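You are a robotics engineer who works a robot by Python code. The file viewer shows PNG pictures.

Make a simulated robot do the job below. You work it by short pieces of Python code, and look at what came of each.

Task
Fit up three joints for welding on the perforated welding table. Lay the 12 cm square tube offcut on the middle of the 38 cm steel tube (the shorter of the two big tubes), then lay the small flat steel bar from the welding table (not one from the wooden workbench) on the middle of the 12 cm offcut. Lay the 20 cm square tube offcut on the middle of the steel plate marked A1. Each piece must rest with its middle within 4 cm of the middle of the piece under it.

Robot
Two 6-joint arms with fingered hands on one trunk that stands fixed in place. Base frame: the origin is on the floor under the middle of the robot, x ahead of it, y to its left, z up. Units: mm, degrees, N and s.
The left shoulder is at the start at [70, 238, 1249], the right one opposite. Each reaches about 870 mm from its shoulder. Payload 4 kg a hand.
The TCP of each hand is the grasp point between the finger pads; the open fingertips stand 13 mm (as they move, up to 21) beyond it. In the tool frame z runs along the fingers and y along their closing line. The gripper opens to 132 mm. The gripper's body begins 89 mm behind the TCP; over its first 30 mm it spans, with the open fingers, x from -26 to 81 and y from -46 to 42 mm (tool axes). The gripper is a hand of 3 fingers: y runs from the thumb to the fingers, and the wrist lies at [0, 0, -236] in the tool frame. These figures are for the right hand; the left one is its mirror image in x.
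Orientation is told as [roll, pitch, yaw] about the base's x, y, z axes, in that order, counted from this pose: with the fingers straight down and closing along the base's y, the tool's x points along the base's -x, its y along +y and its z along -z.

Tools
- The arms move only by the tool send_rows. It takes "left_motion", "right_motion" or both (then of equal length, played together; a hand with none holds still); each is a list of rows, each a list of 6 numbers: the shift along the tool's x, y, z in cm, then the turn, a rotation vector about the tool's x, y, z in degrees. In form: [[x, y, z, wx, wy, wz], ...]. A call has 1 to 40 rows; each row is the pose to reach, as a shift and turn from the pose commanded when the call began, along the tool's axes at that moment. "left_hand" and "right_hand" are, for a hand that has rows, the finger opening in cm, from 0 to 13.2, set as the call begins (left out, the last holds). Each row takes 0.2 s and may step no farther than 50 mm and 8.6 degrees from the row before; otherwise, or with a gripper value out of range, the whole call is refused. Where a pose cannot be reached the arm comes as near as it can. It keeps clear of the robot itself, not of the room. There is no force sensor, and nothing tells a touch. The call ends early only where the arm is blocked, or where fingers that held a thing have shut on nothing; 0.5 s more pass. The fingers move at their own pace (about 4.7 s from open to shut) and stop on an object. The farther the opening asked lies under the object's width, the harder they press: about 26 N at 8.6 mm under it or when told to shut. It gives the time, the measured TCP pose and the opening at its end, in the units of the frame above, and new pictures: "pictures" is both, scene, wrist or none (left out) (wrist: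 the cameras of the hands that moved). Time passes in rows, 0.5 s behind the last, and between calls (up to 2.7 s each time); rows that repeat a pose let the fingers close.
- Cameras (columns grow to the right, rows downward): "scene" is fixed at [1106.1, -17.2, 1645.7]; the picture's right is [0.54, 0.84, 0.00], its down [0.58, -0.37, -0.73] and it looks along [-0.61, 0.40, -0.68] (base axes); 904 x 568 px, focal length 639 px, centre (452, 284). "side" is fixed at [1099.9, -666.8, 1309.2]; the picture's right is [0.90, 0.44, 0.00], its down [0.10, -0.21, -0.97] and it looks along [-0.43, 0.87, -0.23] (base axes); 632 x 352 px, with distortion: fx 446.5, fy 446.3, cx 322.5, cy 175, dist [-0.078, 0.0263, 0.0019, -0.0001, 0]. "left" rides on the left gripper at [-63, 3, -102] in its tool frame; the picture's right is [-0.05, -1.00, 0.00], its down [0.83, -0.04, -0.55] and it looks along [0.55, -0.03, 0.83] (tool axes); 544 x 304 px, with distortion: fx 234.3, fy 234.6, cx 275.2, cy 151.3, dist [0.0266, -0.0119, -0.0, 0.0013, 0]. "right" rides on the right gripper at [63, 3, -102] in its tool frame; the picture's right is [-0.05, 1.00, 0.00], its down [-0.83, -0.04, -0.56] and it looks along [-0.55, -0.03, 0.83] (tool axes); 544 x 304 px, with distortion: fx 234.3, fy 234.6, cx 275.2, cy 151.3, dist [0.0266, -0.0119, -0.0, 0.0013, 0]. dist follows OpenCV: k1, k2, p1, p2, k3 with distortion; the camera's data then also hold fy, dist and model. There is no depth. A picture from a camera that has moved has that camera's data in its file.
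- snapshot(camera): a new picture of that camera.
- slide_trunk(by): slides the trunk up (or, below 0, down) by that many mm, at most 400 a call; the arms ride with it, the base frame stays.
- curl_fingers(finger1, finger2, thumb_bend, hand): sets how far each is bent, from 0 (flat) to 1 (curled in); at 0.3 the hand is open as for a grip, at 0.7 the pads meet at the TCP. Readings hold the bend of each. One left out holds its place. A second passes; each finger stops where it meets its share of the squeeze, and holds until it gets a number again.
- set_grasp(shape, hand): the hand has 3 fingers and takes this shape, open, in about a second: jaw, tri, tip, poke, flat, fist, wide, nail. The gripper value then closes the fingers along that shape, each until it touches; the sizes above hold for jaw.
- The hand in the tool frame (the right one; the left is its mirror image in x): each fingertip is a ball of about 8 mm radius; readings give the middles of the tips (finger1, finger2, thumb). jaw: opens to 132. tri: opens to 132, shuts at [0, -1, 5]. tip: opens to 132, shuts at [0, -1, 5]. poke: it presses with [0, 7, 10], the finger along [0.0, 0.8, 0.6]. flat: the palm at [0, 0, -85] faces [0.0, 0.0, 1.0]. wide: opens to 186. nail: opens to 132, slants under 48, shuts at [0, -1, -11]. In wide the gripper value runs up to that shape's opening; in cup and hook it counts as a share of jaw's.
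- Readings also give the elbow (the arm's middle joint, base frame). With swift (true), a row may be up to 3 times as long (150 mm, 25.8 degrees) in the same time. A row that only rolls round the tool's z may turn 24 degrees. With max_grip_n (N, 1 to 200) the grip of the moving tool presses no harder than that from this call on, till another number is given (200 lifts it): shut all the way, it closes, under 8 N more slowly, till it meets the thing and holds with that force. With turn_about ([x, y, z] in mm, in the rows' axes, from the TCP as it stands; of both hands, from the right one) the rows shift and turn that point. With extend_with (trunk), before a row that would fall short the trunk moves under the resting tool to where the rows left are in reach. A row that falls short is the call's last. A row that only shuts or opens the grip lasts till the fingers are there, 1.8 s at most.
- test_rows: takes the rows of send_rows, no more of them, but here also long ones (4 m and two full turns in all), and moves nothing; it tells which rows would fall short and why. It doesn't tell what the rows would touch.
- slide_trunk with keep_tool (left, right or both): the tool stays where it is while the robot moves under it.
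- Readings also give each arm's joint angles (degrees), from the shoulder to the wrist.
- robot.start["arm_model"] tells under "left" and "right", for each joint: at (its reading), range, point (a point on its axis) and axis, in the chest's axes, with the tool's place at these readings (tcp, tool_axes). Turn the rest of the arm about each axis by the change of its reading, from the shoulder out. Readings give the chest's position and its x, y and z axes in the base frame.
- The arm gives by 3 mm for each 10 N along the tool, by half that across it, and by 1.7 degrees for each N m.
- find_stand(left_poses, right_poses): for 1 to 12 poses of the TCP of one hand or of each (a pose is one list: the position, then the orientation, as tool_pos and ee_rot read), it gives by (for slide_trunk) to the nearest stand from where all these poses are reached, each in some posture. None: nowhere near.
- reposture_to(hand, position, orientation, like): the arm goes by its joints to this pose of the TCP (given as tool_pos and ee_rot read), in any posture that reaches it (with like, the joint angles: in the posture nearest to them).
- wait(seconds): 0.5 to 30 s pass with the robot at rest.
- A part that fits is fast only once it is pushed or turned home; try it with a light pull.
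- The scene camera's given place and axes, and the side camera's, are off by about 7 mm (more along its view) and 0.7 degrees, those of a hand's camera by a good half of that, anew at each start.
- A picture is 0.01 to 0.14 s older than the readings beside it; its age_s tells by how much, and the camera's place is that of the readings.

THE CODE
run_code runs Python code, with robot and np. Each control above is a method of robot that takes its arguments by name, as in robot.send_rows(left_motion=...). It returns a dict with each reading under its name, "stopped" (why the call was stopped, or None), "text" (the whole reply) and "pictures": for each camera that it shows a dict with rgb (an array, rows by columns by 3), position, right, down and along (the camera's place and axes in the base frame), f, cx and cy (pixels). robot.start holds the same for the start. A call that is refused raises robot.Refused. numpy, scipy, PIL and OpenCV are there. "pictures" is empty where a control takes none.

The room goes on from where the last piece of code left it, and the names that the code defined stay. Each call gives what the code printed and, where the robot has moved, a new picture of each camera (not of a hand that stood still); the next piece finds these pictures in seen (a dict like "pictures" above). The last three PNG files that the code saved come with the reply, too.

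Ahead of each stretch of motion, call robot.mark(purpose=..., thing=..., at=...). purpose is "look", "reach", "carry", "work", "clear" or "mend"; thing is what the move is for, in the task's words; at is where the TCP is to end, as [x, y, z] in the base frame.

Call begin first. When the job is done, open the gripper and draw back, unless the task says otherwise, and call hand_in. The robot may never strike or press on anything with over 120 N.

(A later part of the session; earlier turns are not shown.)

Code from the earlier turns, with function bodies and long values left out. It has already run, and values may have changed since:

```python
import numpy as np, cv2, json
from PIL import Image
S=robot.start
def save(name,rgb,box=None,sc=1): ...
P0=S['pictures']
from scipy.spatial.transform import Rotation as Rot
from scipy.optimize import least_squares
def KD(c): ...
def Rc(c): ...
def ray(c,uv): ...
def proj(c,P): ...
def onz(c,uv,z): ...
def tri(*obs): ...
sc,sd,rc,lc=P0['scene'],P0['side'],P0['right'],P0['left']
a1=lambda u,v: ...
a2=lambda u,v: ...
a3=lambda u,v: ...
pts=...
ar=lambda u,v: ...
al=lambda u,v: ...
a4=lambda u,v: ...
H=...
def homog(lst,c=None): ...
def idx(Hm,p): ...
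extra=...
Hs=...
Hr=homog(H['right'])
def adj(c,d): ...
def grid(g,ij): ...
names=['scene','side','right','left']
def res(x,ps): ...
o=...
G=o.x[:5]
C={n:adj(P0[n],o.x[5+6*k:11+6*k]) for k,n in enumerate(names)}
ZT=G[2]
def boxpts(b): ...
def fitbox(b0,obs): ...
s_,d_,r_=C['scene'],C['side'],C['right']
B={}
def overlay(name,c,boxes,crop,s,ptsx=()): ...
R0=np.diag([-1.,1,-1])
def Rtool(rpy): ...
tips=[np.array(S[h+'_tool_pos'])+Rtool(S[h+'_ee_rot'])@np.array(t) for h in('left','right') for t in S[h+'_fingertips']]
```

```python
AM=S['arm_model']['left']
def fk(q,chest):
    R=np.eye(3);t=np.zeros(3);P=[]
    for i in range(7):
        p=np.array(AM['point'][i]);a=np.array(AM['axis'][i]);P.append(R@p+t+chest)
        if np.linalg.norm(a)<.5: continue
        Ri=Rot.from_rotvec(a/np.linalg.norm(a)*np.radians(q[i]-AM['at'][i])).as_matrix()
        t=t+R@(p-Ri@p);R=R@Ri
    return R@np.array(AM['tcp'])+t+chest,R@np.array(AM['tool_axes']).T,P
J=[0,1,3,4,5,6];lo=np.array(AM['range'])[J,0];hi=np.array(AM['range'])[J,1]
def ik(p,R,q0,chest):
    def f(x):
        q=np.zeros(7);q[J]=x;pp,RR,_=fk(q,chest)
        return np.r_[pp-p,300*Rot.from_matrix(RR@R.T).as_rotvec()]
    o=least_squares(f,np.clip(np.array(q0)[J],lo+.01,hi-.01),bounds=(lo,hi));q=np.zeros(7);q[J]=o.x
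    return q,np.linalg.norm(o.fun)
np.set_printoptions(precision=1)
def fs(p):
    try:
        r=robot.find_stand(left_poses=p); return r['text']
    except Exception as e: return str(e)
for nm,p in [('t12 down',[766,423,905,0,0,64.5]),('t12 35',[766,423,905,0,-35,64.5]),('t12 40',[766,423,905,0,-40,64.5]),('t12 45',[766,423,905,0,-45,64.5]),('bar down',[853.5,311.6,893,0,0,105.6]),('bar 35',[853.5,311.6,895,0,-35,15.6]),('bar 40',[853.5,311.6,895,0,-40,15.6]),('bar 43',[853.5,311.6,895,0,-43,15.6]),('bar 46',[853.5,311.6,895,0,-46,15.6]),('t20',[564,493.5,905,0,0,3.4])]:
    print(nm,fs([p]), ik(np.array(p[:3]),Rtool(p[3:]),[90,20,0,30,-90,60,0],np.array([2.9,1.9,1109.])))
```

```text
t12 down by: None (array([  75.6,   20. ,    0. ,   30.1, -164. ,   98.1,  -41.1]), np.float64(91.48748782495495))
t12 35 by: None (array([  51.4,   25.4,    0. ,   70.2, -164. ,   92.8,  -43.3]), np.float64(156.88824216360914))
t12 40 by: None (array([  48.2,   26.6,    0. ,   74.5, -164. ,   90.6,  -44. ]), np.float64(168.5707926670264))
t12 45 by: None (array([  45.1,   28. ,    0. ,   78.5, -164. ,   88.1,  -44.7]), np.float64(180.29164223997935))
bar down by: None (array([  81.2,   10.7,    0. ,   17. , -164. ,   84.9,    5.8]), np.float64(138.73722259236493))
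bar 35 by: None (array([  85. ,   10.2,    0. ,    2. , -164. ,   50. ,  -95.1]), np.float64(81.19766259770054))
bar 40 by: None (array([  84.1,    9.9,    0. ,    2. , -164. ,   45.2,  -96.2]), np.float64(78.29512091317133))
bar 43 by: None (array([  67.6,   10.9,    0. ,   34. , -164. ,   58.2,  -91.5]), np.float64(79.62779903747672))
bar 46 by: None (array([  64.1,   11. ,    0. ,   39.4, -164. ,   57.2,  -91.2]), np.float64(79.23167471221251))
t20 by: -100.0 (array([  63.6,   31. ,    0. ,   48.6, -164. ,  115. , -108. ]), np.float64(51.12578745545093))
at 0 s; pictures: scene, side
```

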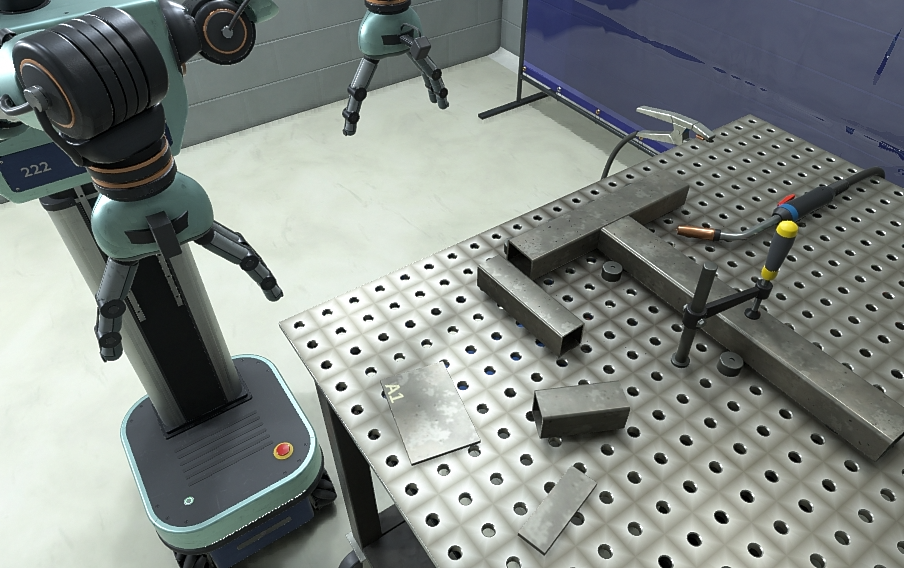

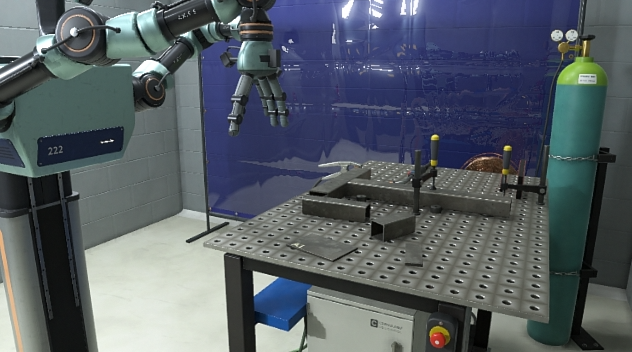

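```python
CH=np.array([2.9,1.9,1109.])
for nm,p in [('t12 %d'%t,[766,423,905,0,-t,64.5]) for t in(45,50,55,60)]+[('bar %d'%t,[853.5,311.6,895,0,-t,15.6]) for t in (43,46,50,55,60)]+[('t12 rad %d'%t,[766,423,905,0,-t,15]) for t in(20,25,30,35)]+[('down %d'%x,[x,238,895,0,0,0]) for x in(660,670,680,690,700)]:
    q,e=ik(np.array(p[:3]),Rtool(p[3:]),[80,10,0,30,0,-60,0],CH)
    w=np.array(p[:3])-236*Rtool(p[3:])[:,2]
    print(nm,fs([p]),q,round(e,1),'wrist dist',np.linalg.norm(w[:2]-[70,238]).round())
```

```text
t12 45 by: None [ 69.7   3.3   0.   33.5 -37.9 -80.7 150.2] 0.0 wrist dist 625.0
t12 50 by: None [ 66.1   2.2   0.   38.  -42.9 -79.5 151.2] 0.0 wrist dist 619.0
t12 55 by: None [ 63.1   1.1   0.   40.9 -48.1 -77.8 152.8] 0.0 wrist dist 613.0
t12 60 by: None [ 60.6   0.1   0.   42.7 -53.6 -75.7 155. ] 0.0 wrist dist 608.0
bar 43 by: None [ 71.5   2.9   0.   29.1  -9.3 -59.  105. ] 0.0 wrist dist 629.0
bar 46 by: None [ 67.    2.7   0.   36.6 -10.  -59.  105.2] 0.0 wrist dist 621.0
bar 50 by: None [ 62.4   2.6   0.   43.4 -11.1 -57.4 105.7] 0.0 wrist dist 610.0
bar 55 by: -200.0 [ 57.8   2.3   0.   49.4 -12.9 -54.  106.7] 0.0 wrist dist 598.0
bar 60 by: -200.0 [ 53.9   2.    0.   53.5 -15.  -49.6 108.1] 0.0 wrist dist 587.0
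t12 rad 20 by: None [ 85.9  15.    0.   10.7   1.  -76.8  90.2] 0.8 wrist dist 639.0
t12 rad 25 by: None [ 71.1  15.8   0.   38.1   4.6 -85.   91.8] 0.0 wrist dist 620.0
t12 rad 30 by: -100.0 [ 64.3  16.4   0.   49.7   6.1 -84.8  93.1] 0.0 wrist dist 602.0
t12 rad 35 by: -100.0 [ 58.8  17.1   0.   58.1   7.1 -82.9  94.4] 0.0 wrist dist 585.0
down 660 by: 0.0 [  68.9    0.1    0.    45.5    0.1 -115.    90. ] 18.0 wrist dist 590.0
down 670 by: -100.0 [  69.1    0.1    0.    45.5    0.1 -115.    90. ] 8.4 wrist dist 600.0
down 680 by: None [  69.6    0.1    0.    44.9    0.1 -114.6   90. ] 0.0 wrist dist 610.0
down 690 by: None [  72.9    0.1    0.    38.2    0.1 -111.2   90. ] 0.0 wrist dist 620.0
down 700 by: None [  77.3    0.1    0.    29.2    0.1 -106.6   90. ] 0.0 wrist dist 630.0
at 0 s; pictures: scene, side
```

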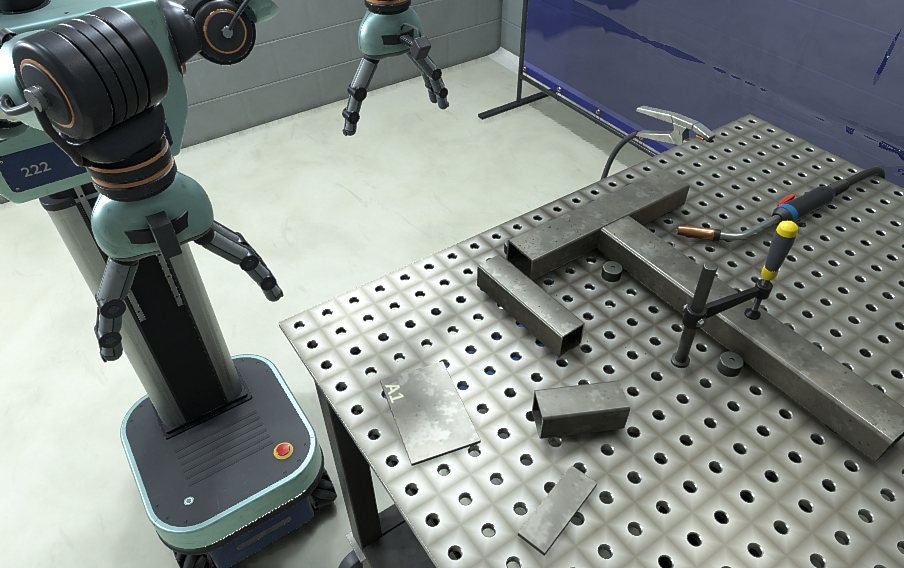

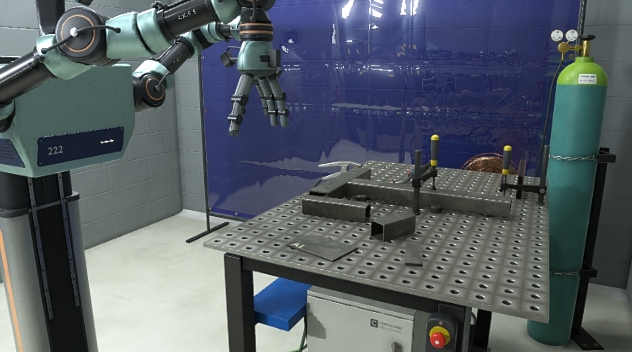

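```python
cmd=[np.array(S['left_tool_pos'],float),Rtool(S['left_ee_rot'])]
def row(p,R,base=None):
    p0,R0_=base or cmd
    return [float(x) for x in np.r_[R0_.T@(np.array(p)-p0)/10,np.degrees(Rot.from_matrix(R0_.T@R).as_rotvec())]]
for nm,p in [('t12 45',[766,423,905,0,-45,64.5]),('bar 43',[853.5,311.6,895,0,-43,15.6]),('bar 41',[853.5,311.6,895,0,-41,15.6]),('pre',[745,380,1010,0,-45,64.5])]:
    r=robot.test_rows(left_motion=[row(p[:3],Rtool(p[3:]))]); print(nm,r['text'],'\n')
```

```text
t12 45 left hand would fall short: row 1 (row 1: joint 2 at its end (1 is at the shoulder); short by 333.0 mm and 52.0 degrees; the last pose is in reach with the trunk moved by -50.0 mm; with extend_with the robot looks for a place from which the rows are in reach)
left fingertips at the last pose, as now bent (base frame): [[704.0, 465.0, 912.0], [696.0, 450.0, 895.0], [834.0, 392.0, 904.0]] 

bar 43 left hand would fall short: row 1 (row 1: joint 2 at its end (1 is at the shoulder); short by 423.0 mm and 33.0 degrees; the last pose is in reach with the trunk moved by -100.0 mm; with extend_with the robot looks for a place from which the rows are in reach)
left fingertips at the last pose, as now bent (base frame): [[845.0, 385.0, 901.0], [828.0, 381.0, 885.0], [875.0, 239.0, 894.0]] 

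bar 41 left hand would fall short: row 1 (row 1: joint 2 at its end (1 is at the shoulder); short by 424.0 mm and 32.0 degrees; the last pose is in reach with the trunk moved by -100.0 mm; with extend_with the robot looks for a place from which the rows are in reach)
left fingertips at the last pose, as now bent (base frame): [[845.0, 385.0, 901.0], [827.0, 380.0, 885.0], [875.0, 239.0, 894.0]] 

pre left hand would fall short: row 1 (row 1: joint 2 at its end (1 is at the shoulder); short by 310.0 mm and 56.0 degrees; another posture of the arm reaches the last pose; with extend_with the robot looks for a place from which the rows are in reach)
left fingertips at the last pose, as now bent (base frame): [[682.0, 422.0, 1017.0], [675.0, 406.0, 1000.0], [813.0, 349.0, 1009.0]]
at 0 s; pictures: scene, side
```

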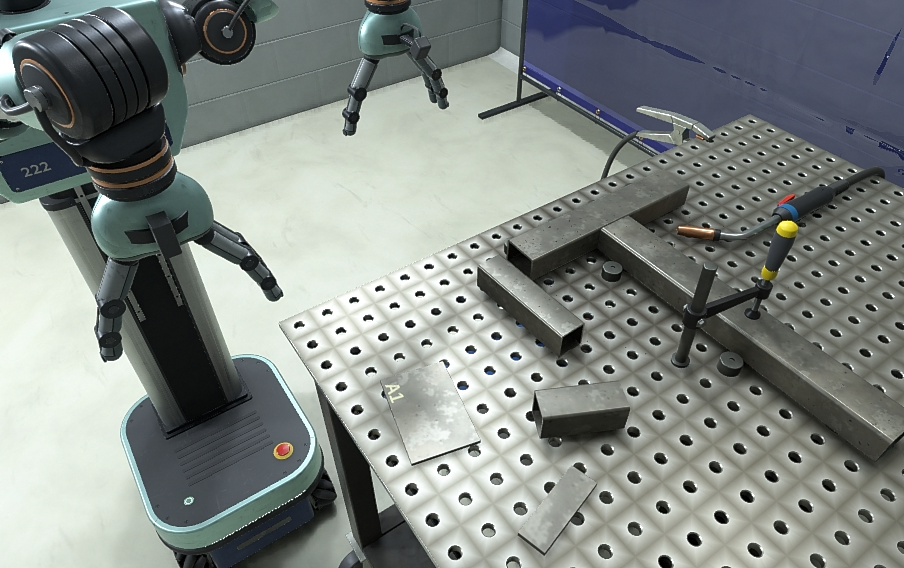

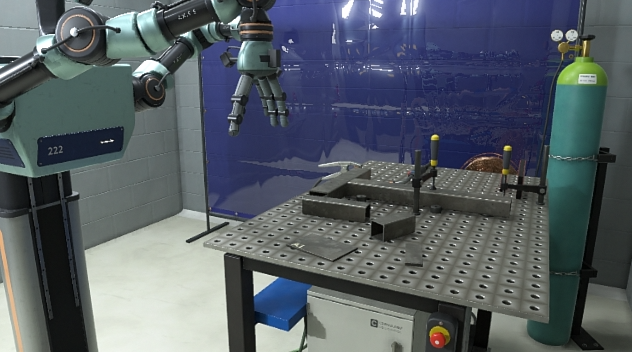

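```python
keys=[('pre12',[745,380,1000,0,-45,64.5]),('g12',[766,423,909,0,-45,64.5]),('up12',[755,430,985,0,-45,66]),('mid',[620,570,1000,0,-45,78]),('over',[476,738,990,0,-45,90]),('put12',[476,738,959,0,-45,90]),('ret',[476,690,1050,0,-45,85]),('mid',[650,480,1050,0,-44,50]),('prebar',[820,302,950,0,-43,15.6]),('gbar',[853.5,311.6,895,0,-43,15.6]),('upbar',[845,315,960,0,-43,15.6]),('mid',[650,520,1030,0,-43,8]),('over',[476,738,1030,0,-43,0]),('putbar',[476,738,992,0,-43,0]),('ret',[450,720,1070,0,-43,0]),('pre20',[540,492,1000,0,-30,3.4]),('g20',[564,493.5,908,0,-30,3.4]),('up20',[570,470,950,0,-30,3.4]),('mid',[605,370,950,0,-30,-5]),('put20',[635.5,256.6,913,0,-30,-13]),('ret',[600,280,1050,0,-45,-13])]
for zt in (1150,1180):
    q=[80,10,0,30,-30,-60,140];print(zt)
    for nm,p in keys:
        ch=np.array([2.9,1.9,zt]);q,e=ik(np.array(p[:3]),Rtool(p[3:]),q,ch);P=fk(q,ch)[2]
        print(nm,q.round(),round(e,1),'elbow',P[3].round(),'wrist',P[5].round())
```

```text
1150
pre12 [ 67.  -1.   0.  49. -40. -93. 145.] 0.0 elbow [ 377.  233. 1054.] wrist [ 673.  229. 1167.]
g12 [ 68.   3.   0.  30. -38. -77. 153.] 0.0 elbow [ 378.  256. 1060.] wrist [ 694.  272. 1076.]
up12 [ 70.   4.   0.  40. -38. -87. 147.] 0.0 elbow [ 381.  260. 1072.] wrist [ 687.  277. 1152.]
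mid [  52.   23.    0.   74.  -26. -104.  140.] 0.0 elbow [322. 363. 996.] wrist [ 585.  407. 1167.]
over [  35.   56.    0.   80.    5. -104.  153.] 0.0 elbow [ 199.  502. 1020.] wrist [ 476.  571. 1157.]
put12 [  31.   55.    0.   80.    6. -101.  156.] 0.0 elbow [ 189.  501. 1010.] wrist [ 476.  571. 1126.]
ret [  39.   56.    0.   91.    6. -114.  148.] 0.0 elbow [ 207.  503. 1030.] wrist [ 461.  524. 1217.]
mid [  52.   19.    0.   90.  -14. -107.  120.] 0.0 elbow [327. 344. 990.] wrist [ 544.  354. 1220.]
prebar [ 61.   2.   0.  53.  -9. -72. 104.] 0.0 elbow [ 365.  250. 1022.] wrist [ 665.  259. 1123.]
gbar [ 70.   3.   0.  24. -10. -53. 106.] 0.0 elbow [ 382.  254. 1073.] wrist [ 698.  268. 1068.]
upbar [ 69.   3.   0.  38.  -8. -65. 104.] 0.0 elbow [ 380.  256. 1067.] wrist [ 690.  272. 1133.]
mid [ 42.  47.   0.  89.  41. -89.  95.] 0.0 elbow [ 241.  470. 1009.] wrist [ 490.  498. 1203.]
over [ 13.  90.   0.  56. 108. -68.  52.] 26.1 elbow [  99.  558. 1158.] wrist [ 337.  760. 1212.]
putbar [  4.  90.   0.  55. 115. -63.  48.] 29.6 elbow [ 100.  558. 1154.] wrist [ 340.  764. 1172.]
ret [ 23.  90.   0.  57. 101. -79.  56.] 42.6 elbow [  97.  558. 1163.] wrist [ 325.  754. 1264.]
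pre20 [ 25.  68.   0. 105.  66. -91. 107.] 0.0 elbow [ 147.  535. 1056.] wrist [ 422.  485. 1205.]
g20 [ 18.  58.   0. 100.  55. -84. 102.] 0.0 elbow [ 151.  510. 1000.] wrist [ 446.  487. 1113.]
up20 [ 26.  54.   0. 103.  52. -94. 103.] 0.0 elbow [181. 496. 994.] wrist [ 452.  463. 1155.]
mid [  35.   31.    0.  103.   35. -106.   94.] 0.0 elbow [252. 403. 944.] wrist [ 487.  380. 1155.]
put20 [  36.    9.    0.  100.   16. -106.   82.] 0.0 elbow [280. 288. 912.] wrist [ 520.  283. 1118.]
ret [  40.   23.    0.  117.   35. -109.   95.] 0.0 elbow [282. 365. 945.] wrist [ 437.  318. 1217.]
1180
pre12 [ 64.  -1.   0.  49. -40. -90. 146.] 0.0 elbow [ 372.  233. 1069.] wrist [ 673.  229. 1167.]
g12 [ 68.   3.   0.  25. -39. -73. 157.] 0.0 elbow [ 378.  256. 1089.] wrist [ 694.  272. 1076.]
up12 [ 68.   4.   0.  39. -38. -84. 149.] 0.0 elbow [ 377.  260. 1088.] wrist [ 687.  277. 1152.]
mid [  49.   23.    0.   74.  -25. -102.  143.] 0.0 elbow [ 313.  363. 1011.] wrist [ 585.  407. 1167.]
over [  31.   55.    0.   80.    6. -101.  156.] 0.0 elbow [ 190.  501. 1041.] wrist [ 476.  571. 1157.]
put12 [ 27.  55.   0.  79.   6. -98. 159.] 0.0 elbow [ 183.  499. 1030.] wrist [ 476.  571. 1126.]
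ret [  33.   57.    0.   92.    9. -111.  152.] 0.0 elbow [ 191.  506. 1052.] wrist [ 461.  524. 1217.]
mid [  48.   20.    0.   90.  -14. -104.  122.] 0.0 elbow [ 315.  346. 1002.] wrist [ 544.  354. 1220.]
prebar [ 59.   2.   0.  52.  -9. -69. 104.] 0.0 elbow [ 359.  250. 1040.] wrist [ 665.  259. 1123.]
gbar [ 74.   3.   0.  11. -12. -44. 109.] 0.4 elbow [ 386.  253. 1124.] wrist [ 698.  268. 1068.]
upbar [ 67.   3.   0.  36.  -9. -62. 104.] 0.0 elbow [ 377.  256. 1086.] wrist [ 690.  272. 1133.]
mid [ 38.  47.   0.  89.  42. -85.  96.] 0.0 elbow [ 228.  473. 1028.] wrist [ 490.  498. 1203.]
over [  6.  90.   0.  55. 114. -64.  49.] 29.2 elbow [ 100.  558. 1185.] wrist [ 340.  763. 1211.]
putbar [ -3.  90.   0.  55. 121. -58.  45.] 29.9 elbow [ 100.  558. 1180.] wrist [ 340.  764. 1169.]
ret [ 17.  90.   0.  56. 106. -75.  53.] 49.1 elbow [  98.  558. 1190.] wrist [ 331.  761. 1263.]
pre20 [ 18.  70.   0. 106.  66. -85. 108.] 0.0 elbow [ 133.  539. 1087.] wrist [ 422.  485. 1205.]
g20 [ 15.  57.   0. 100.  53. -81. 101.] 0.0 elbow [ 144.  506. 1019.] wrist [ 446.  487. 1113.]
up20 [ 22.  53.   0. 103.  51. -90. 103.] 0.0 elbow [ 169.  495. 1015.] wrist [ 452.  463. 1155.]
mid [  31.   31.    0.  103.   34. -102.   93.] 0.0 elbow [237. 403. 961.] wrist [ 487.  380. 1155.]
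put20 [  32.    9.    0.   99.   16. -102.   82.] 0.0 elbow [265. 287. 930.] wrist [ 520.  283. 1118.]
ret [  35.   24.    0.  118.   34. -104.   95.] 0.0 elbow [262. 368. 958.] wrist [ 437.  318. 1217.]
at 0 s; pictures: none, as the robot has not moved
```

```python
ch=np.array(S['chest position'])
pre=np.array([738,365,1085.]);Rp=Rtool([0,-45,64.5])
qpre,e=ik(pre,Rp,[67,-1,0,49,-40,-93,145],ch);print(qpre,e)
q0=np.array(S['left_joint angles'])
for t in np.linspace(0,1,11):
    p,R,P=fk(q0+(qpre-q0)*t,ch); a=cmd[0];d=(pre-a)/np.linalg.norm(pre-a)
    print(round(t,1),p.round(),R[:,2].round(2),'elbow',P[3].round(),'wrist',P[5].round(),'off line',np.linalg.norm(np.cross(p-a,d)).round())
```

```text
[ 63.9  -2.5   0.   52.6 -41.5 -93.6 145. ] 6.99626245333772e-12
0.0 [ 353.  390. 1189.] [ 0.  0. -1.] elbow [  56.  502. 1434.] wrist [ 353.  389. 1426.] off line 4.0
0.1 [ 454.  358. 1234.] [ 0.4 -0.3 -0.8] elbow [  60.  535. 1373.] wrist [ 357.  441. 1433.] off line 77.0
0.2 [ 534.  361. 1321.] [ 0.7 -0.6 -0.4] elbow [  77.  554. 1309.] wrist [ 365.  490. 1424.] off line 177.0
0.3 [ 585.  409. 1412.] [ 0.9 -0.5  0.1] elbow [ 106.  558. 1247.] wrist [ 382.  530. 1400.] off line 279.0
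0.4 [ 613.  494. 1471.] [ 0.9 -0.3  0.4] elbow [ 145.  545. 1192.] wrist [ 410.  555. 1366.] off line 359.0
0.5 [ 633.  587. 1473.] [0.8 0.1 0.6] elbow [ 191.  518. 1148.] wrist [ 449.  560. 1327.] off line 406.0
0.6 [ 658.  656. 1418.] [0.7 0.5 0.6] elbow [ 239.  477. 1118.] wrist [ 498.  540. 1289.] off line 411.0
0.7 [ 694.  672. 1324.] [0.6 0.8 0.3] elbow [ 286.  424. 1102.] wrist [ 552.  494. 1259.] off line 371.0
0.8 [ 730.  621. 1221.] [ 0.5  0.8 -0.1] elbow [ 326.  363. 1101.] wrist [ 604.  422. 1241.] off line 284.0
0.9 [ 750.  511. 1135.] [ 0.5  0.8 -0.4] elbow [ 356.  295. 1114.] wrist [ 645.  327. 1239.] off line 155.0
1.0 [ 738.  365. 1085.] [ 0.3  0.6 -0.7] elbow [ 371.  224. 1137.] wrist [ 666.  214. 1252.] off line 0.0
at 0 s; pictures: none, as the robot has not moved
```

```python
pre=np.array([735,385,1120.]);Rp=Rtool([0,-45,64.5])
qpre,e=ik(pre,Rp,qpre,ch);print(qpre,e)
robot.mark(purpose="reach",thing="12 cm square tube offcut",at=[766,423,909])
try:
    r=robot.reposture_to(hand='left',position=pre.tolist(),orientation=[0,-45,64.5],like=[float(x) for x in qpre]);print(r['text'])
    if r['stopped'] is None and np.abs(np.array(r['left_joint angles'])-qpre).max()<15:
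        r=robot.slide_trunk(by=-100);print(r['text'])
except robot.Refused as e: print('refused',e)
```

```text
[ 66.8  -0.3   0.   53.8 -40.1 -95.8 141.5] 1.492219962552935e-11
clock: 10.0
left_tool_pos: [735.4, 385.3, 1119.7]
left_ee_rot: [-0.2, -45.0, 64.6]
left_gripper_width: 131.8
left_shape: jaw
left_bend: [0.3, 0.3, 0.3]
left_fingertips: [[-11.8, 73.9, 5.4], [11.6, 74.6, 5.6], [0.0, -75.0, 4.0]]
left_joint angles: [66.0, -0.5, 0.0, 56.3, -40.4, -96.9, 140.7]
left_elbow: [376.6, 234.4, 1149.0]
right_tool_pos: [622.9, 18.0, 1211.7]
right_ee_rot: [-0.1, 0.2, 0.0]
right_gripper_width: 131.7
right_shape: jaw
right_bend: [0.3, 0.3, 0.3]
right_fingertips: [[12.5, 73.9, 5.4], [-11.9, 74.0, 4.6], [0.3, -75.0, 4.0]]
right_joint angles: [109.0, -23.6, 0.0, 2.2, 7.9, -109.5, -64.8]
right_elbow: [337.9, -109.4, 1375.0]
trunk travel left (down, up): [-695.0, 245.0]
chest position: [5.7, 0.6, 1250.0]
chest axes: [[1.0, 0.0, -0.0038], [0.0, 1.0, -0.0008], [0.0038, 0.0008, 1.0]]
clock: 11.8
left_tool_pos: [734.4, 385.1, 1020.5]
left_ee_rot: [0.0, -45.0, 64.6]
left_gripper_width: 131.8
left_shape: jaw
left_bend: [0.3, 0.3, 0.3]
left_fingertips: [[-11.8, 73.9, 5.4], [11.6, 74.6, 5.6], [0.0, -75.0, 4.0]]
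left_joint angles: [66.3, -0.5, 0.0, 55.9, -40.4, -96.9, 140.7]
left_elbow: [376.4, 235.5, 1048.1]
right_tool_pos: [622.4, 19.0, 1114.2]
right_ee_rot: [-0.1, 0.1, 0.0]
right_gripper_width: 131.7
right_shape: jaw
right_bend: [0.3, 0.3, 0.3]
right_fingertips: [[12.5, 73.9, 5.4], [-11.9, 74.0, 4.6], [0.3, -75.0, 4.0]]
right_joint angles: [108.9, -23.6, 0.0, 2.7, 7.9, -109.8, -64.7]
right_elbow: [339.0, -107.4, 1272.4]
trunk travel left (down, up): [-595.0, 345.0]
chest position: [4.3, 0.9, 1148.8]
chest axes: [[1.0, 0.0, -0.0035], [0.0, 1.0, -0.0007], [0.0035, 0.0007, 1.0]]
at 12 s; pictures: scene, right, left, side
```

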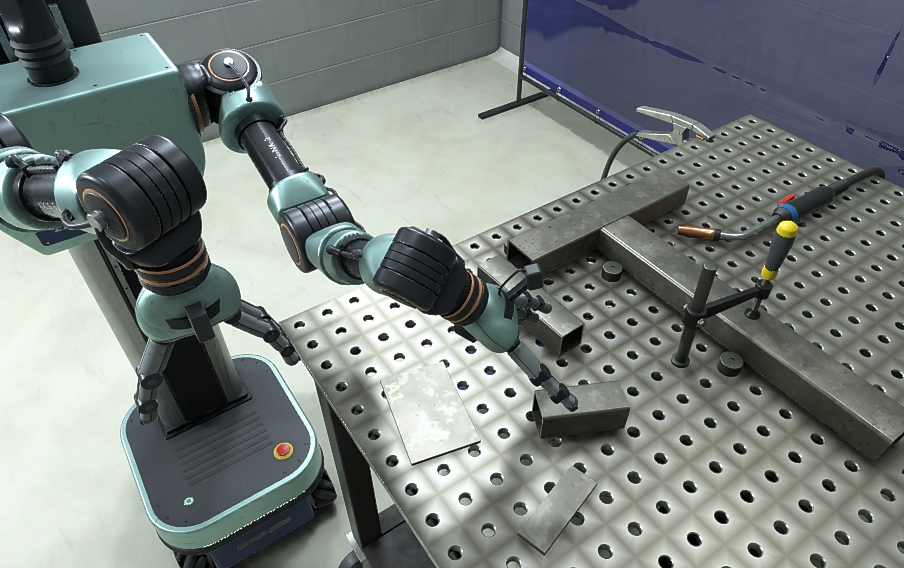

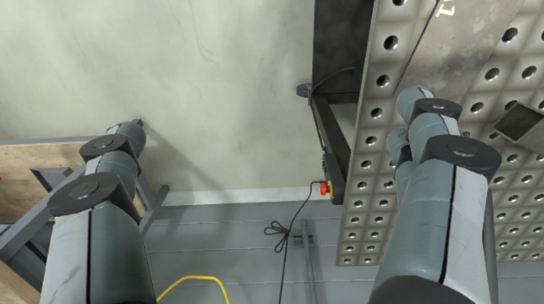

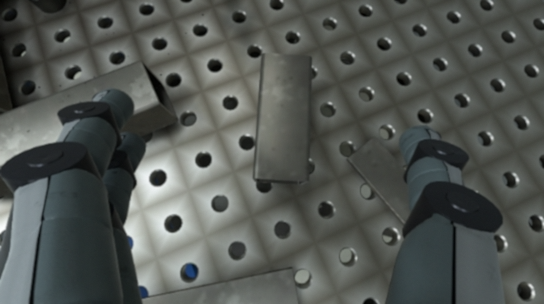

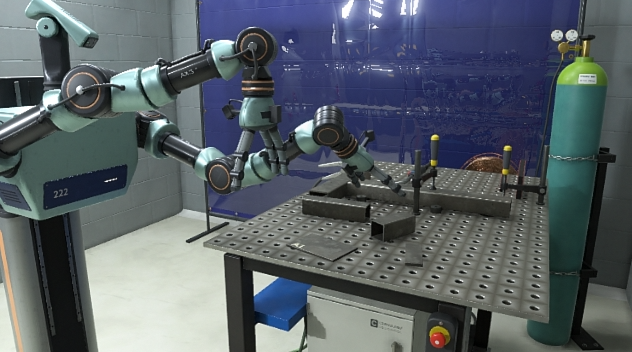

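```python
P1={k:dict(v) for k,v in seen.items()}; r1=r
def fixed(n,pic): c=dict(C[n]); c['rgb']=pic['rgb']; return c
def tipsof(r,h='left'): return [np.array(r[h+'_tool_pos'])+Rtool(r[h+'_ee_rot'])@np.array(t) for t in r[h+'_fingertips']]
hp=grid(G,[(i,j) for i in range(3,14) for j in range(1,11)])
overlay('s1.png',P1['left'],[B[k] for k in('t12','t20','bar','pl')],(0,0,544,304),3,list(hp)+tipsof(r))
overlay('s2.png',fixed('scene',P1['scene']),[],(440,250,640,450),5,tipsof(r))
overlay('s3.png',fixed('side',P1['side']),[],(320,120,440,250),8,tipsof(r))
```

```text
at 12 s; pictures: s1.png, s2.png, s3.png
```

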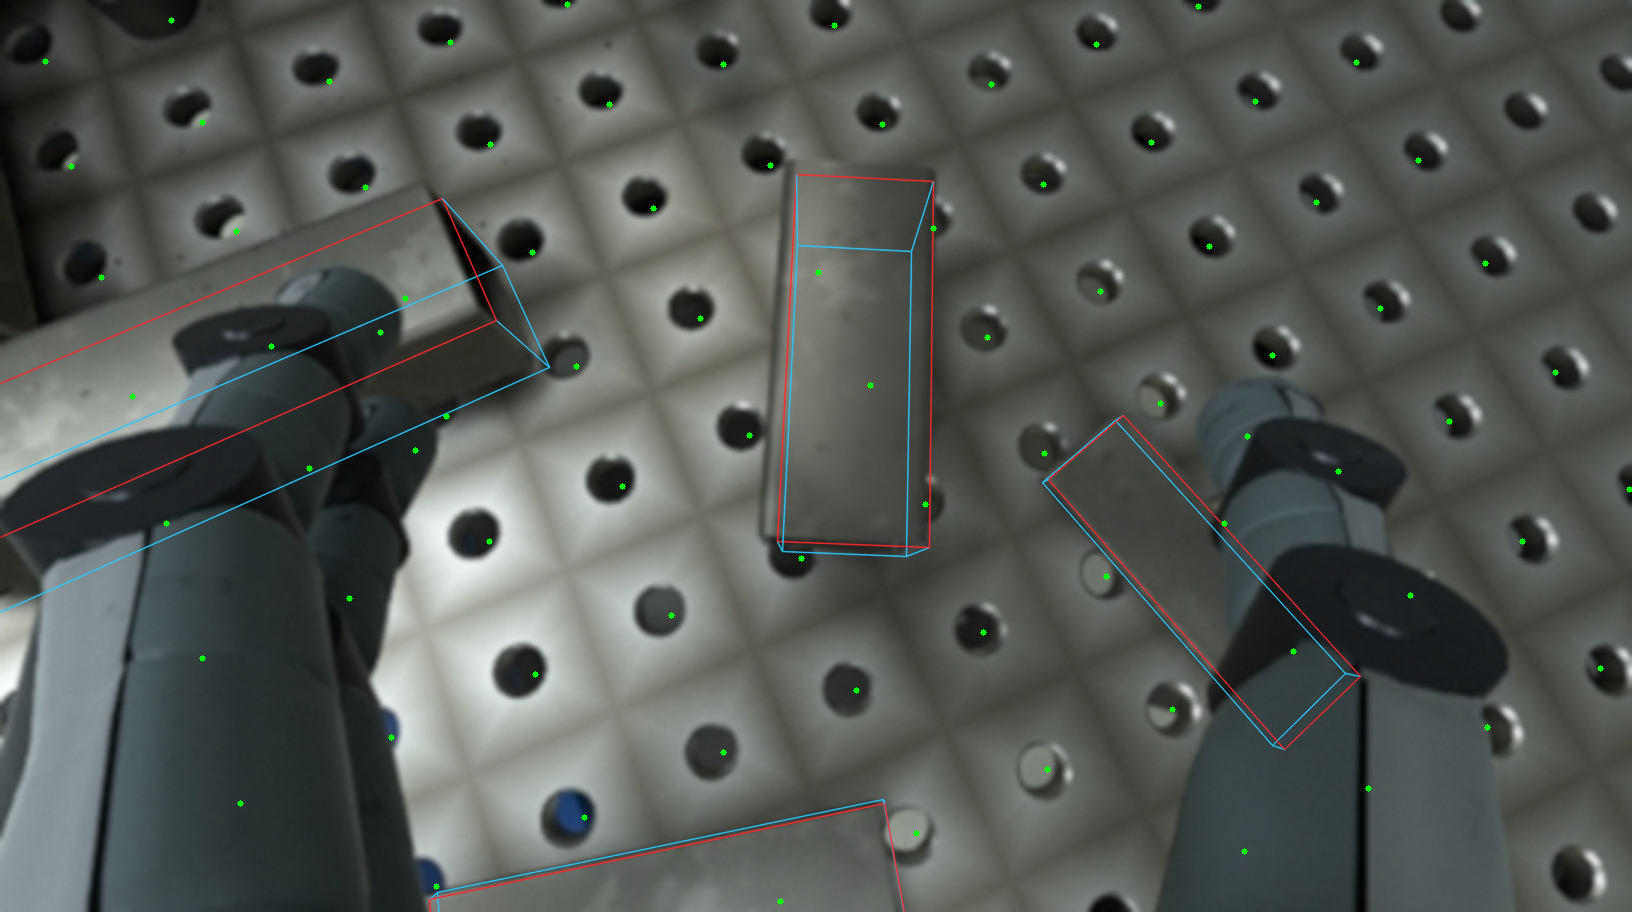

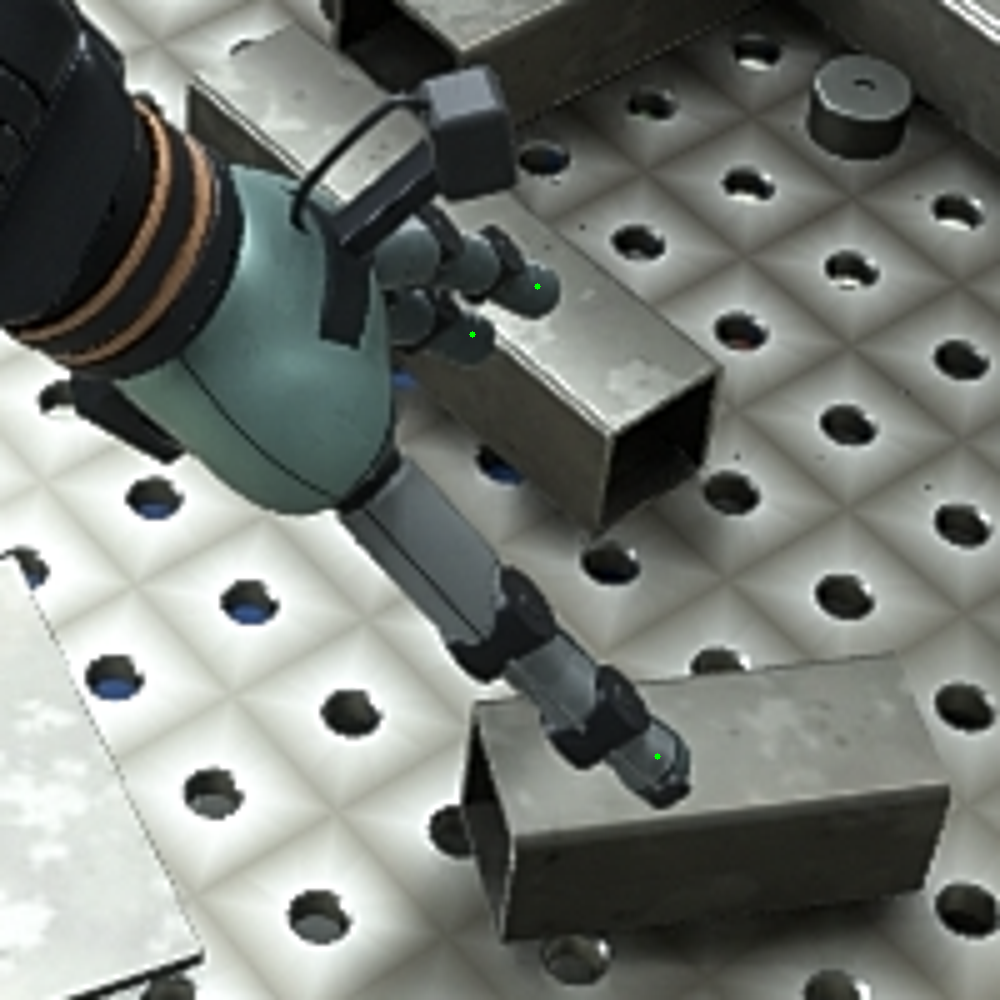

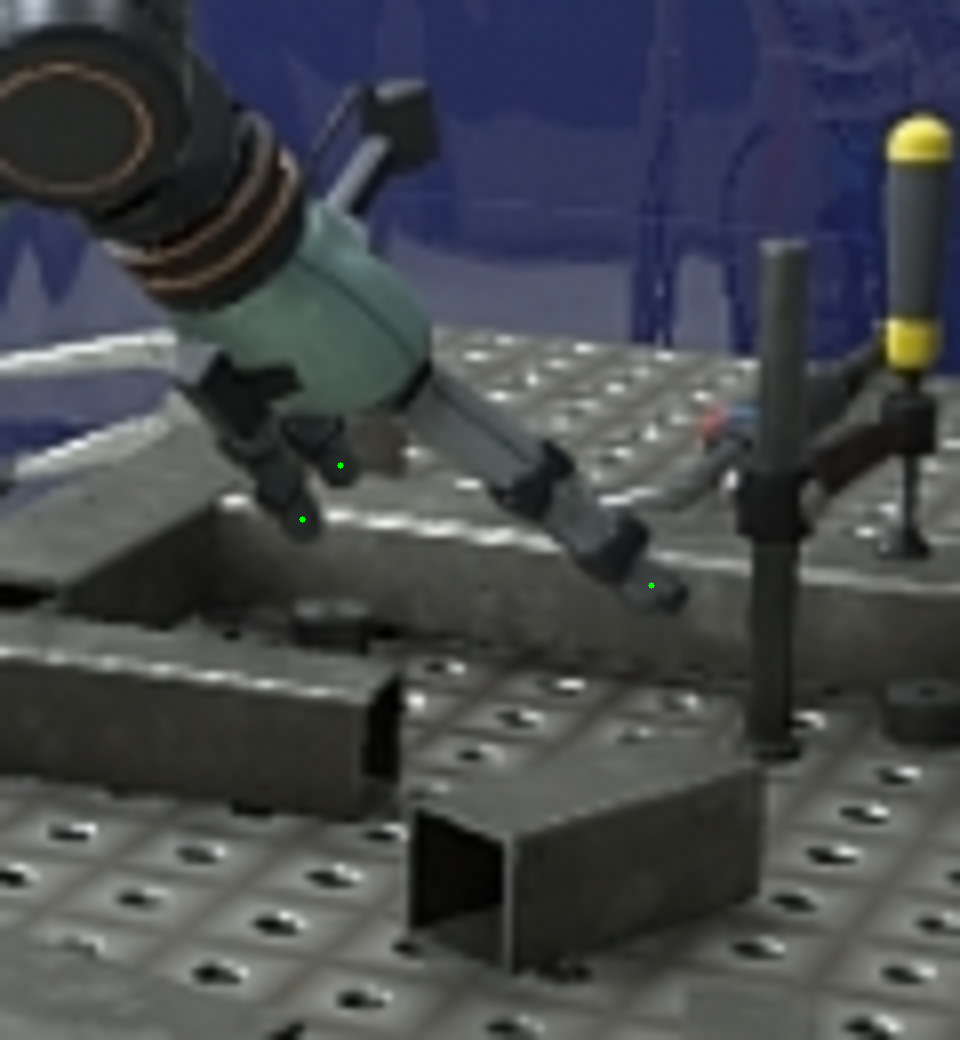

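```python
def assign(c,uvs):
    out=[]
    for uv in uvs:
        P=onz(c,uv,G[2]); a=np.radians(G[3]); q=np.array([[np.cos(a),np.sin(a)],[-np.sin(a),np.cos(a)]])@(P[:2]-G[:2])/50; out.append((uv,tuple(np.round(q))))
    return out
h1=assign(P1['left'],[al(*p) for p in [(187,107),(316,67),(440,27),(218,217),(352,173),(479,131),(601,90),(718,50),(521,240),(645,196),(764,153),(879,112),(990,71),(1097,32),(691,308),(611,479),(474,533),(519,670),(660,610),(568,817),(712,751),(848,689),(980,628),(984,328),(1100,282),(1212,236),(1321,192),(1426,150),(1526,110),(1044,173),(1153,131),(1259,90),(1361,51),(1161,395),(1276,347),(1387,301),(1494,255),(1595,212),(1458,415),(1566,367),(1534,538),(1045,770),(1173,708),(1579,874)]])
views=[(n,P0[n],H[n]) for n in names]+[('left',P1['left'],h1)]
def adjc(c,d):   # correction in the camera's own axes
    c=dict(c); R=Rc(c); c['position']=np.array(c['position'])+R@d[:3]; R=R@Rot.from_rotvec(np.radians(d[3:])).as_matrix(); c['right'],c['down'],c['along']=R.T; return c
t1=tipsof(r1); t0=tipsof(S); t0r=tipsof(S,'right')
b2=lambda u,v:(440+u/5-.5,250+v/5-.5); b3=lambda u,v:(320+u/8-.5,120+v/8-.5); b0=lambda u,v:(60+u/3-.5,40+v/3-.5)
tipobs=[('scene',P0['scene'],t1[0],b2(536,291),1.2),('scene',P0['scene'],t1[1],b2(471,339),1.2),('scene',P0['scene'],t1[2],b2(661,770),1.8),
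('side',P0['side'],t1[0],b3(339,466),.8),('side',P0['side'],t1[1],b3(301,520),.8),('side',P0['side'],t1[2],b3(659,591),1),
('left',P1['left'],t1[0],al(343,322),4),('left',P1['left'],t1[1],al(390,440),4),('left',P1['left'],t1[2],al(1255,430),4),
('scene',P0['scene'],t0[0],b0(1150,191),1.2),('scene',P0['scene'],t0[2],b0(870,269),1.2)]
def bundle():
    hv=[i for i,v in enumerate(views) if v[0] in('left','right')]
    def res(x):
        g=np.r_[x[:4],50];D=dict(zip(names,x[4:28].reshape(4,6)));E=dict(zip(hv,x[28:].reshape(-1,6)));r=[]
        for i,(n,c,h) in enumerate(views):
            d=D[n]+E.get(i,0)
            r.append(((proj(adjc(c,d),grid(g,[q for _,q in h]))-np.array([p for p,_ in h]))/0.4).ravel())
        for n,c,P,uv,s in tipobs: r.append((proj(adjc(c,D[n]),P)[0]-uv)/s)
        for k,n in enumerate(names):
            s=1 if k<2 else .55; r+= [D[n][:3]/(np.array([5,5,9])*s),D[n][3:]/(.5*s)]
        for e in E.values(): r+=[e[:3]/.7,e[3:]/.15]
        return np.concatenate(r)
    o=least_squares(res,np.r_[G[:4],np.zeros(24+6*len(hv))])
    with np.printoptions(precision=2): print(o.x[:4],np.sqrt(np.diag(np.linalg.inv(o.jac.T@o.jac)))[:4],o.cost);print(o.x[4:].reshape(-1,6))
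    return np.r_[o.x[:4],50],dict(zip(names,o.x[4:28].reshape(4,6))),dict(zip(hv,o.x[28:].reshape(-1,6)))
G,D,E=bundle();ZT=G[2]
C={n:adjc(P0[n],D[n]+E.get(i,0)) for i,n in enumerate(names)}
l1=adjc(P1['left'],D['left']+E[4])
s_,d_,r_=C['scene'],C['side'],C['right']
def fitall():
    B['t12']=fitbox(B['t12'],[(s_,a1(740,285),(-1,1,1)),(s_,a1(772,389),(-1,-1,1)),(s_,a1(1119,347),(1,-1,1)),(s_,a1(1075,241),(1,1,1)),(s_,a1(764,474),(-1,-1,0)),(s_,a1(1099,432),(1,-1,0)),(d_,a3(609,484),(-1,1,1)),(d_,a3(682,508),(-1,-1,1)),(d_,a3(873,453),(1,-1,1)),(l1,al(783,158),(1,1,1)),(l1,al(936,168),(1,-1,1)),(l1,al(759,537),(-1,1,1)),(l1,al(927,546),(-1,-1,1))])
    B['t20']=fitbox(B['t20'],[(s_,a2(111,507),(-1,-1,1)),(s_,a2(449,789),(1,-1,1)),(s_,a2(537,736),(1,1,1)),(s_,a2(440,870),(1,-1,0)),(s_,a2(197,460),(-1,1,1)),(s_,a2(109,586),(-1,-1,0)),(d_,a3(193,353),(-1,-1,1)),(d_,a3(574,407),(1,-1,1)),(d_,a3(602,385),(1,1,1)),(d_,a3(573,495),(1,-1,0))])
    B['T']=fitbox(B['T'],[(s_,a2(234,402),(-1,1,1)),(s_,a2(329,478),(-1,-1,1)),(s_,a2(957,183),(1,-1,1)),(s_,a2(324,562),(-1,-1,0)),(d_,a3(236,311),(-1,1,1)),(d_,a3(341,322),(-1,-1,1)),(d_,a3(605,175),(1,-1,1))])
    B['bar']=fitbox(B['bar'],[(s_,a1(672,853),(-1,1,1)),(s_,a1(778,931),(-1,-1,1)),(s_,a1(989,652),(1,-1,1)),(s_,a1(888,585),(1,1,1)),(s_,a1(777,943),(-1,-1,0)),(s_,a1(672,864),(-1,1,0)),(d_,a3(811,739),(-1,1,1)),(d_,a3(916,746),(-1,-1,1)),(d_,a3(916,760),(-1,-1,0)),(d_,a3(811,753),(-1,1,0))])
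    B['pl']=fitbox(B['pl'],[(s_,a1(122,243),(-1,-1,1)),(s_,a1(247,574),(1,-1,1)),(s_,a1(522,482),(1,1,1)),(s_,a1(372,165),(-1,1,1)),(s_,a1(248,583),(1,-1,0)),(s_,a1(522,491),(1,1,0)),(d_,a3(100,627),(-1,-1,1)),(d_,a3(378,720),(1,-1,1)),(d_,a3(526,646),(1,1,1)),(r_,ar(357,377),(1,-1,1))])
fitall()
overlay('s1.png',l1,[B[k] for k in('t12','t20','bar','pl')],(0,0,544,304),3,list(grid(G,[(i,j) for i in range(3,14) for j in range(1,11)]))+t1)
```

```text
[373.98 174.86 879.65  -0.03] [0.81 0.85 0.87 0.1 ] 35.711484015838316
[[ 1.98 -2.57  7.9  -0.43  0.72  1.13]
 [-5.66 -1.22 -0.63 -0.02  0.11 -0.28]
 [ 5.24  4.68 -0.97 -0.11  0.06  0.12]
 [ 2.02  2.69  5.38  0.15 -0.07 -0.09]
 [ 0.34  0.3  -0.02 -0.03  0.02  0.04]
 [ 0.41  0.49 -0.19 -0.11  0.03  0.01]
 [-0.31  0.2   0.35  0.1  -0.05 -0.05]]
[764.6 423.9  64.2 120.7  47.6  48.8] rms 0.77
[563.2 495.2   3.3 200.7  45.8  46.6] rms 0.42
[475.3 743.   89.6 385.9  63.5  49.3] rms 0.61
[852.6 312.8 105.5 119.4  38.3   6.7] rms 0.25
[634.6 258.1 -13.3 148.1  98.7   5.2] rms 0.24
at 12 s; pictures: s1.png
```

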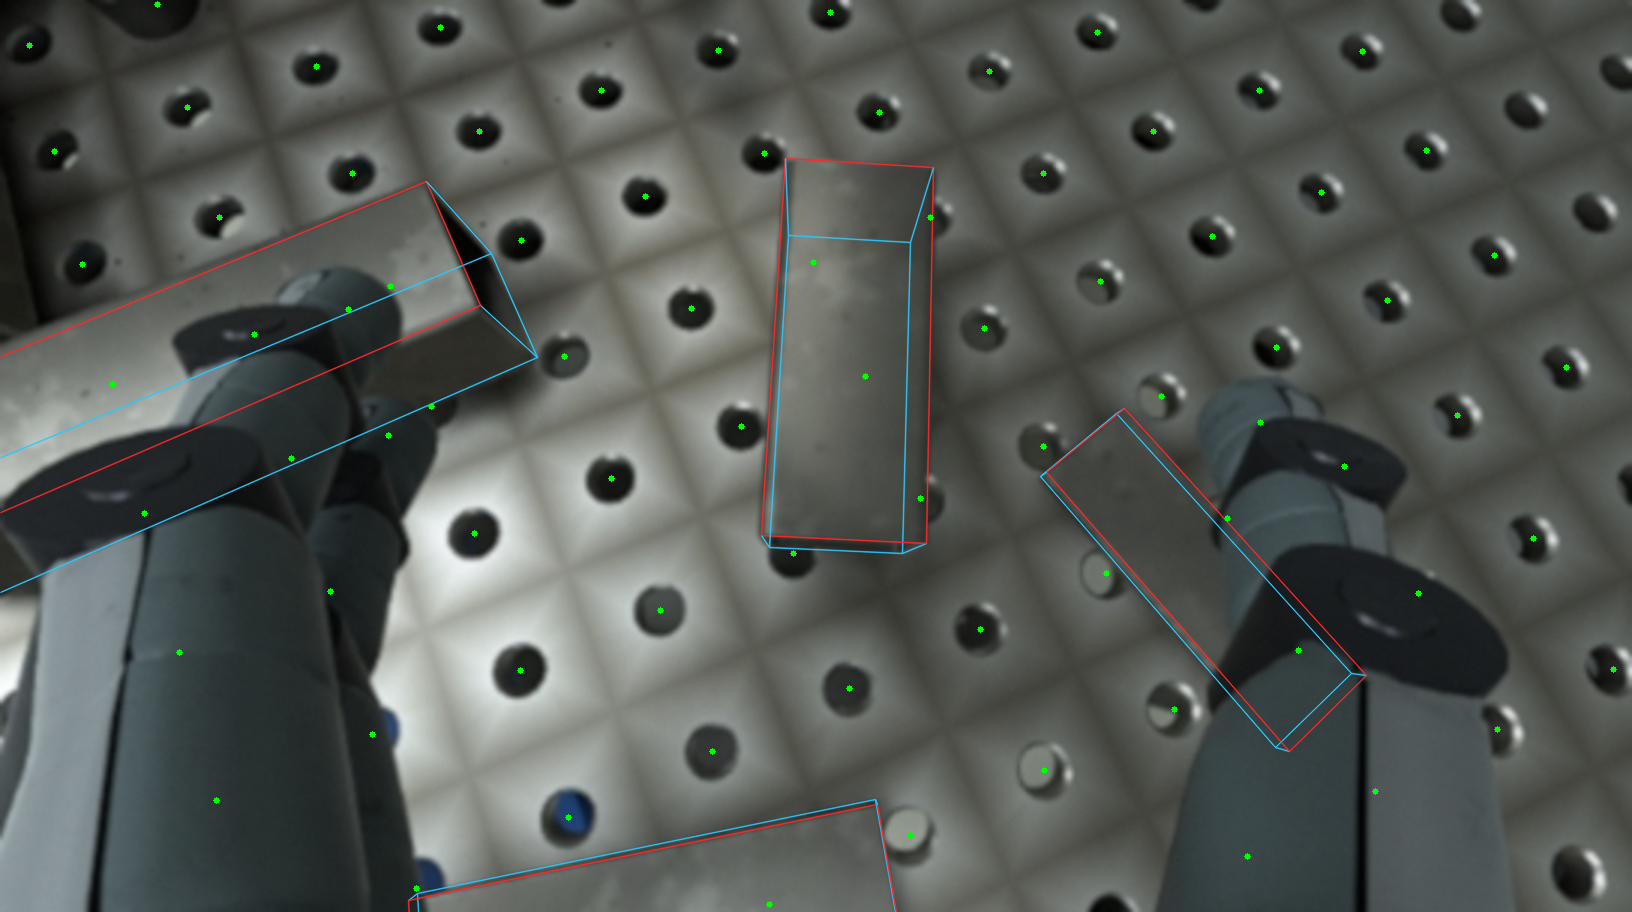

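```python
from scipy.interpolate import PchipInterpolator, BSpline
cmd=[np.array([735,385,1020.]),Rtool([0,-45,64.5])]
def rpy(R): return Rot.from_matrix(R@R0.T).as_euler('xyz',degrees=True)
def path(wps,n,start=None):
    # smooth B-spline over control poses (x,y,z,r,p,y), eased in and out
    s=start or cmd
    W=np.array([np.r_[s[0],rpy(s[1])]]+[np.array(w,float) for w in wps]);k=min(2,len(W)-1)
    kn=np.r_[np.zeros(k),np.linspace(0,1,len(W)-k+1),np.ones(k)];X=BSpline(kn,W,k)(np.linspace(0,1,600))
    d=np.diff(X,axis=0);L=np.r_[0,np.cumsum(np.sqrt((d[:,:3]**2).sum(1)+((3*d[:,3:])**2).sum(1))+1e-9)]
    t=np.arange(1,n+1)/n;u=(1-np.cos(np.pi*t))/2*L[-1]
    return np.array([np.interp(u,L,X[:,i]) for i in range(6)]).T
def rows_of(X): return [row(x[:3],Rtool(x[3:])) for x in X]
def brief(r): print('t',r['clock'],'stopped',r['stopped'],'pos',r['left_tool_pos'],'rot',r['left_ee_rot'],'w',r['left_gripper_width'],'\n tips',r['left_fingertips'],'bend',r['left_bend'],'\n q',r['left_joint angles'],'elbow',r['left_elbow'],'chest',r['chest position'])
def go(X,hand=None,**kw):
    global cmd
    if hand is not None: kw['left_hand']=hand
    r=robot.send_rows(left_motion=rows_of(X),**kw); cmd=[np.array(X[-1][:3]),Rtool(X[-1][3:])]; brief(r)
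    if r['stopped'] or 'short' in r['text']: print(r['text'])
    return r
def test(X): t=robot.test_rows(left_motion=rows_of(X))['text']; print(t); return 'short' not in t
def here(n=1): return np.array([np.r_[cmd[0],rpy(cmd[1])]]*n)
o12=[0,-45,64.2]; g12=np.array([764.6,424,906])-12*Rtool(o12)[:,2]
X=path([np.r_[g12+[-8,-16,55],o12],np.r_[g12,o12]],8)
if test(X):
    robot.mark(purpose="reach",thing="12 cm square tube offcut",at=g12.round().tolist())
    r=go(X,hand=7.6)
    if r['stopped'] is None and np.linalg.norm(np.array(r['left_tool_pos'])-g12)<5:
        r=go(here(1),hand=3.6)
```

```text
every row is in reach
left fingertips at the last pose, as now bent (base frame): [[700.0, 459.0, 919.0], [692.0, 444.0, 902.0], [830.0, 386.0, 912.0]]
t 14.2 stopped None pos [761.6, 417.8, 914.0] rot [0.3, -45.0, 64.0] w 75.5 
 tips [[-11.9, 45.8, 5.0], [12.3, 46.2, 4.8], [-0.4, -46.6, 4.1]] bend [0.47, 0.47, 0.47] 
 q [64.4, 2.8, 0.0, 39.5, -37.9, -81.1, 150.1] elbow [370.2, 255.0, 1039.7] chest [4.6, 1.2, 1148.7]
t 15.7 stopped None pos [762.1, 417.5, 914.1] rot [0.3, -45.0, 64.1] w 35.0 
 tips [[-12.1, 26.0, 4.8], [11.0, 25.3, 5.1], [-0.4, -25.9, 3.5]] bend [0.59, 0.59, 0.59] 
 q [64.5, 2.8, 0.0, 39.2, -37.9, -81.0, 150.3] elbow [372.7, 255.0, 1040.0] chest [4.8, 1.1, 1148.7]
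at 16 s; pictures: scene, left, side
```

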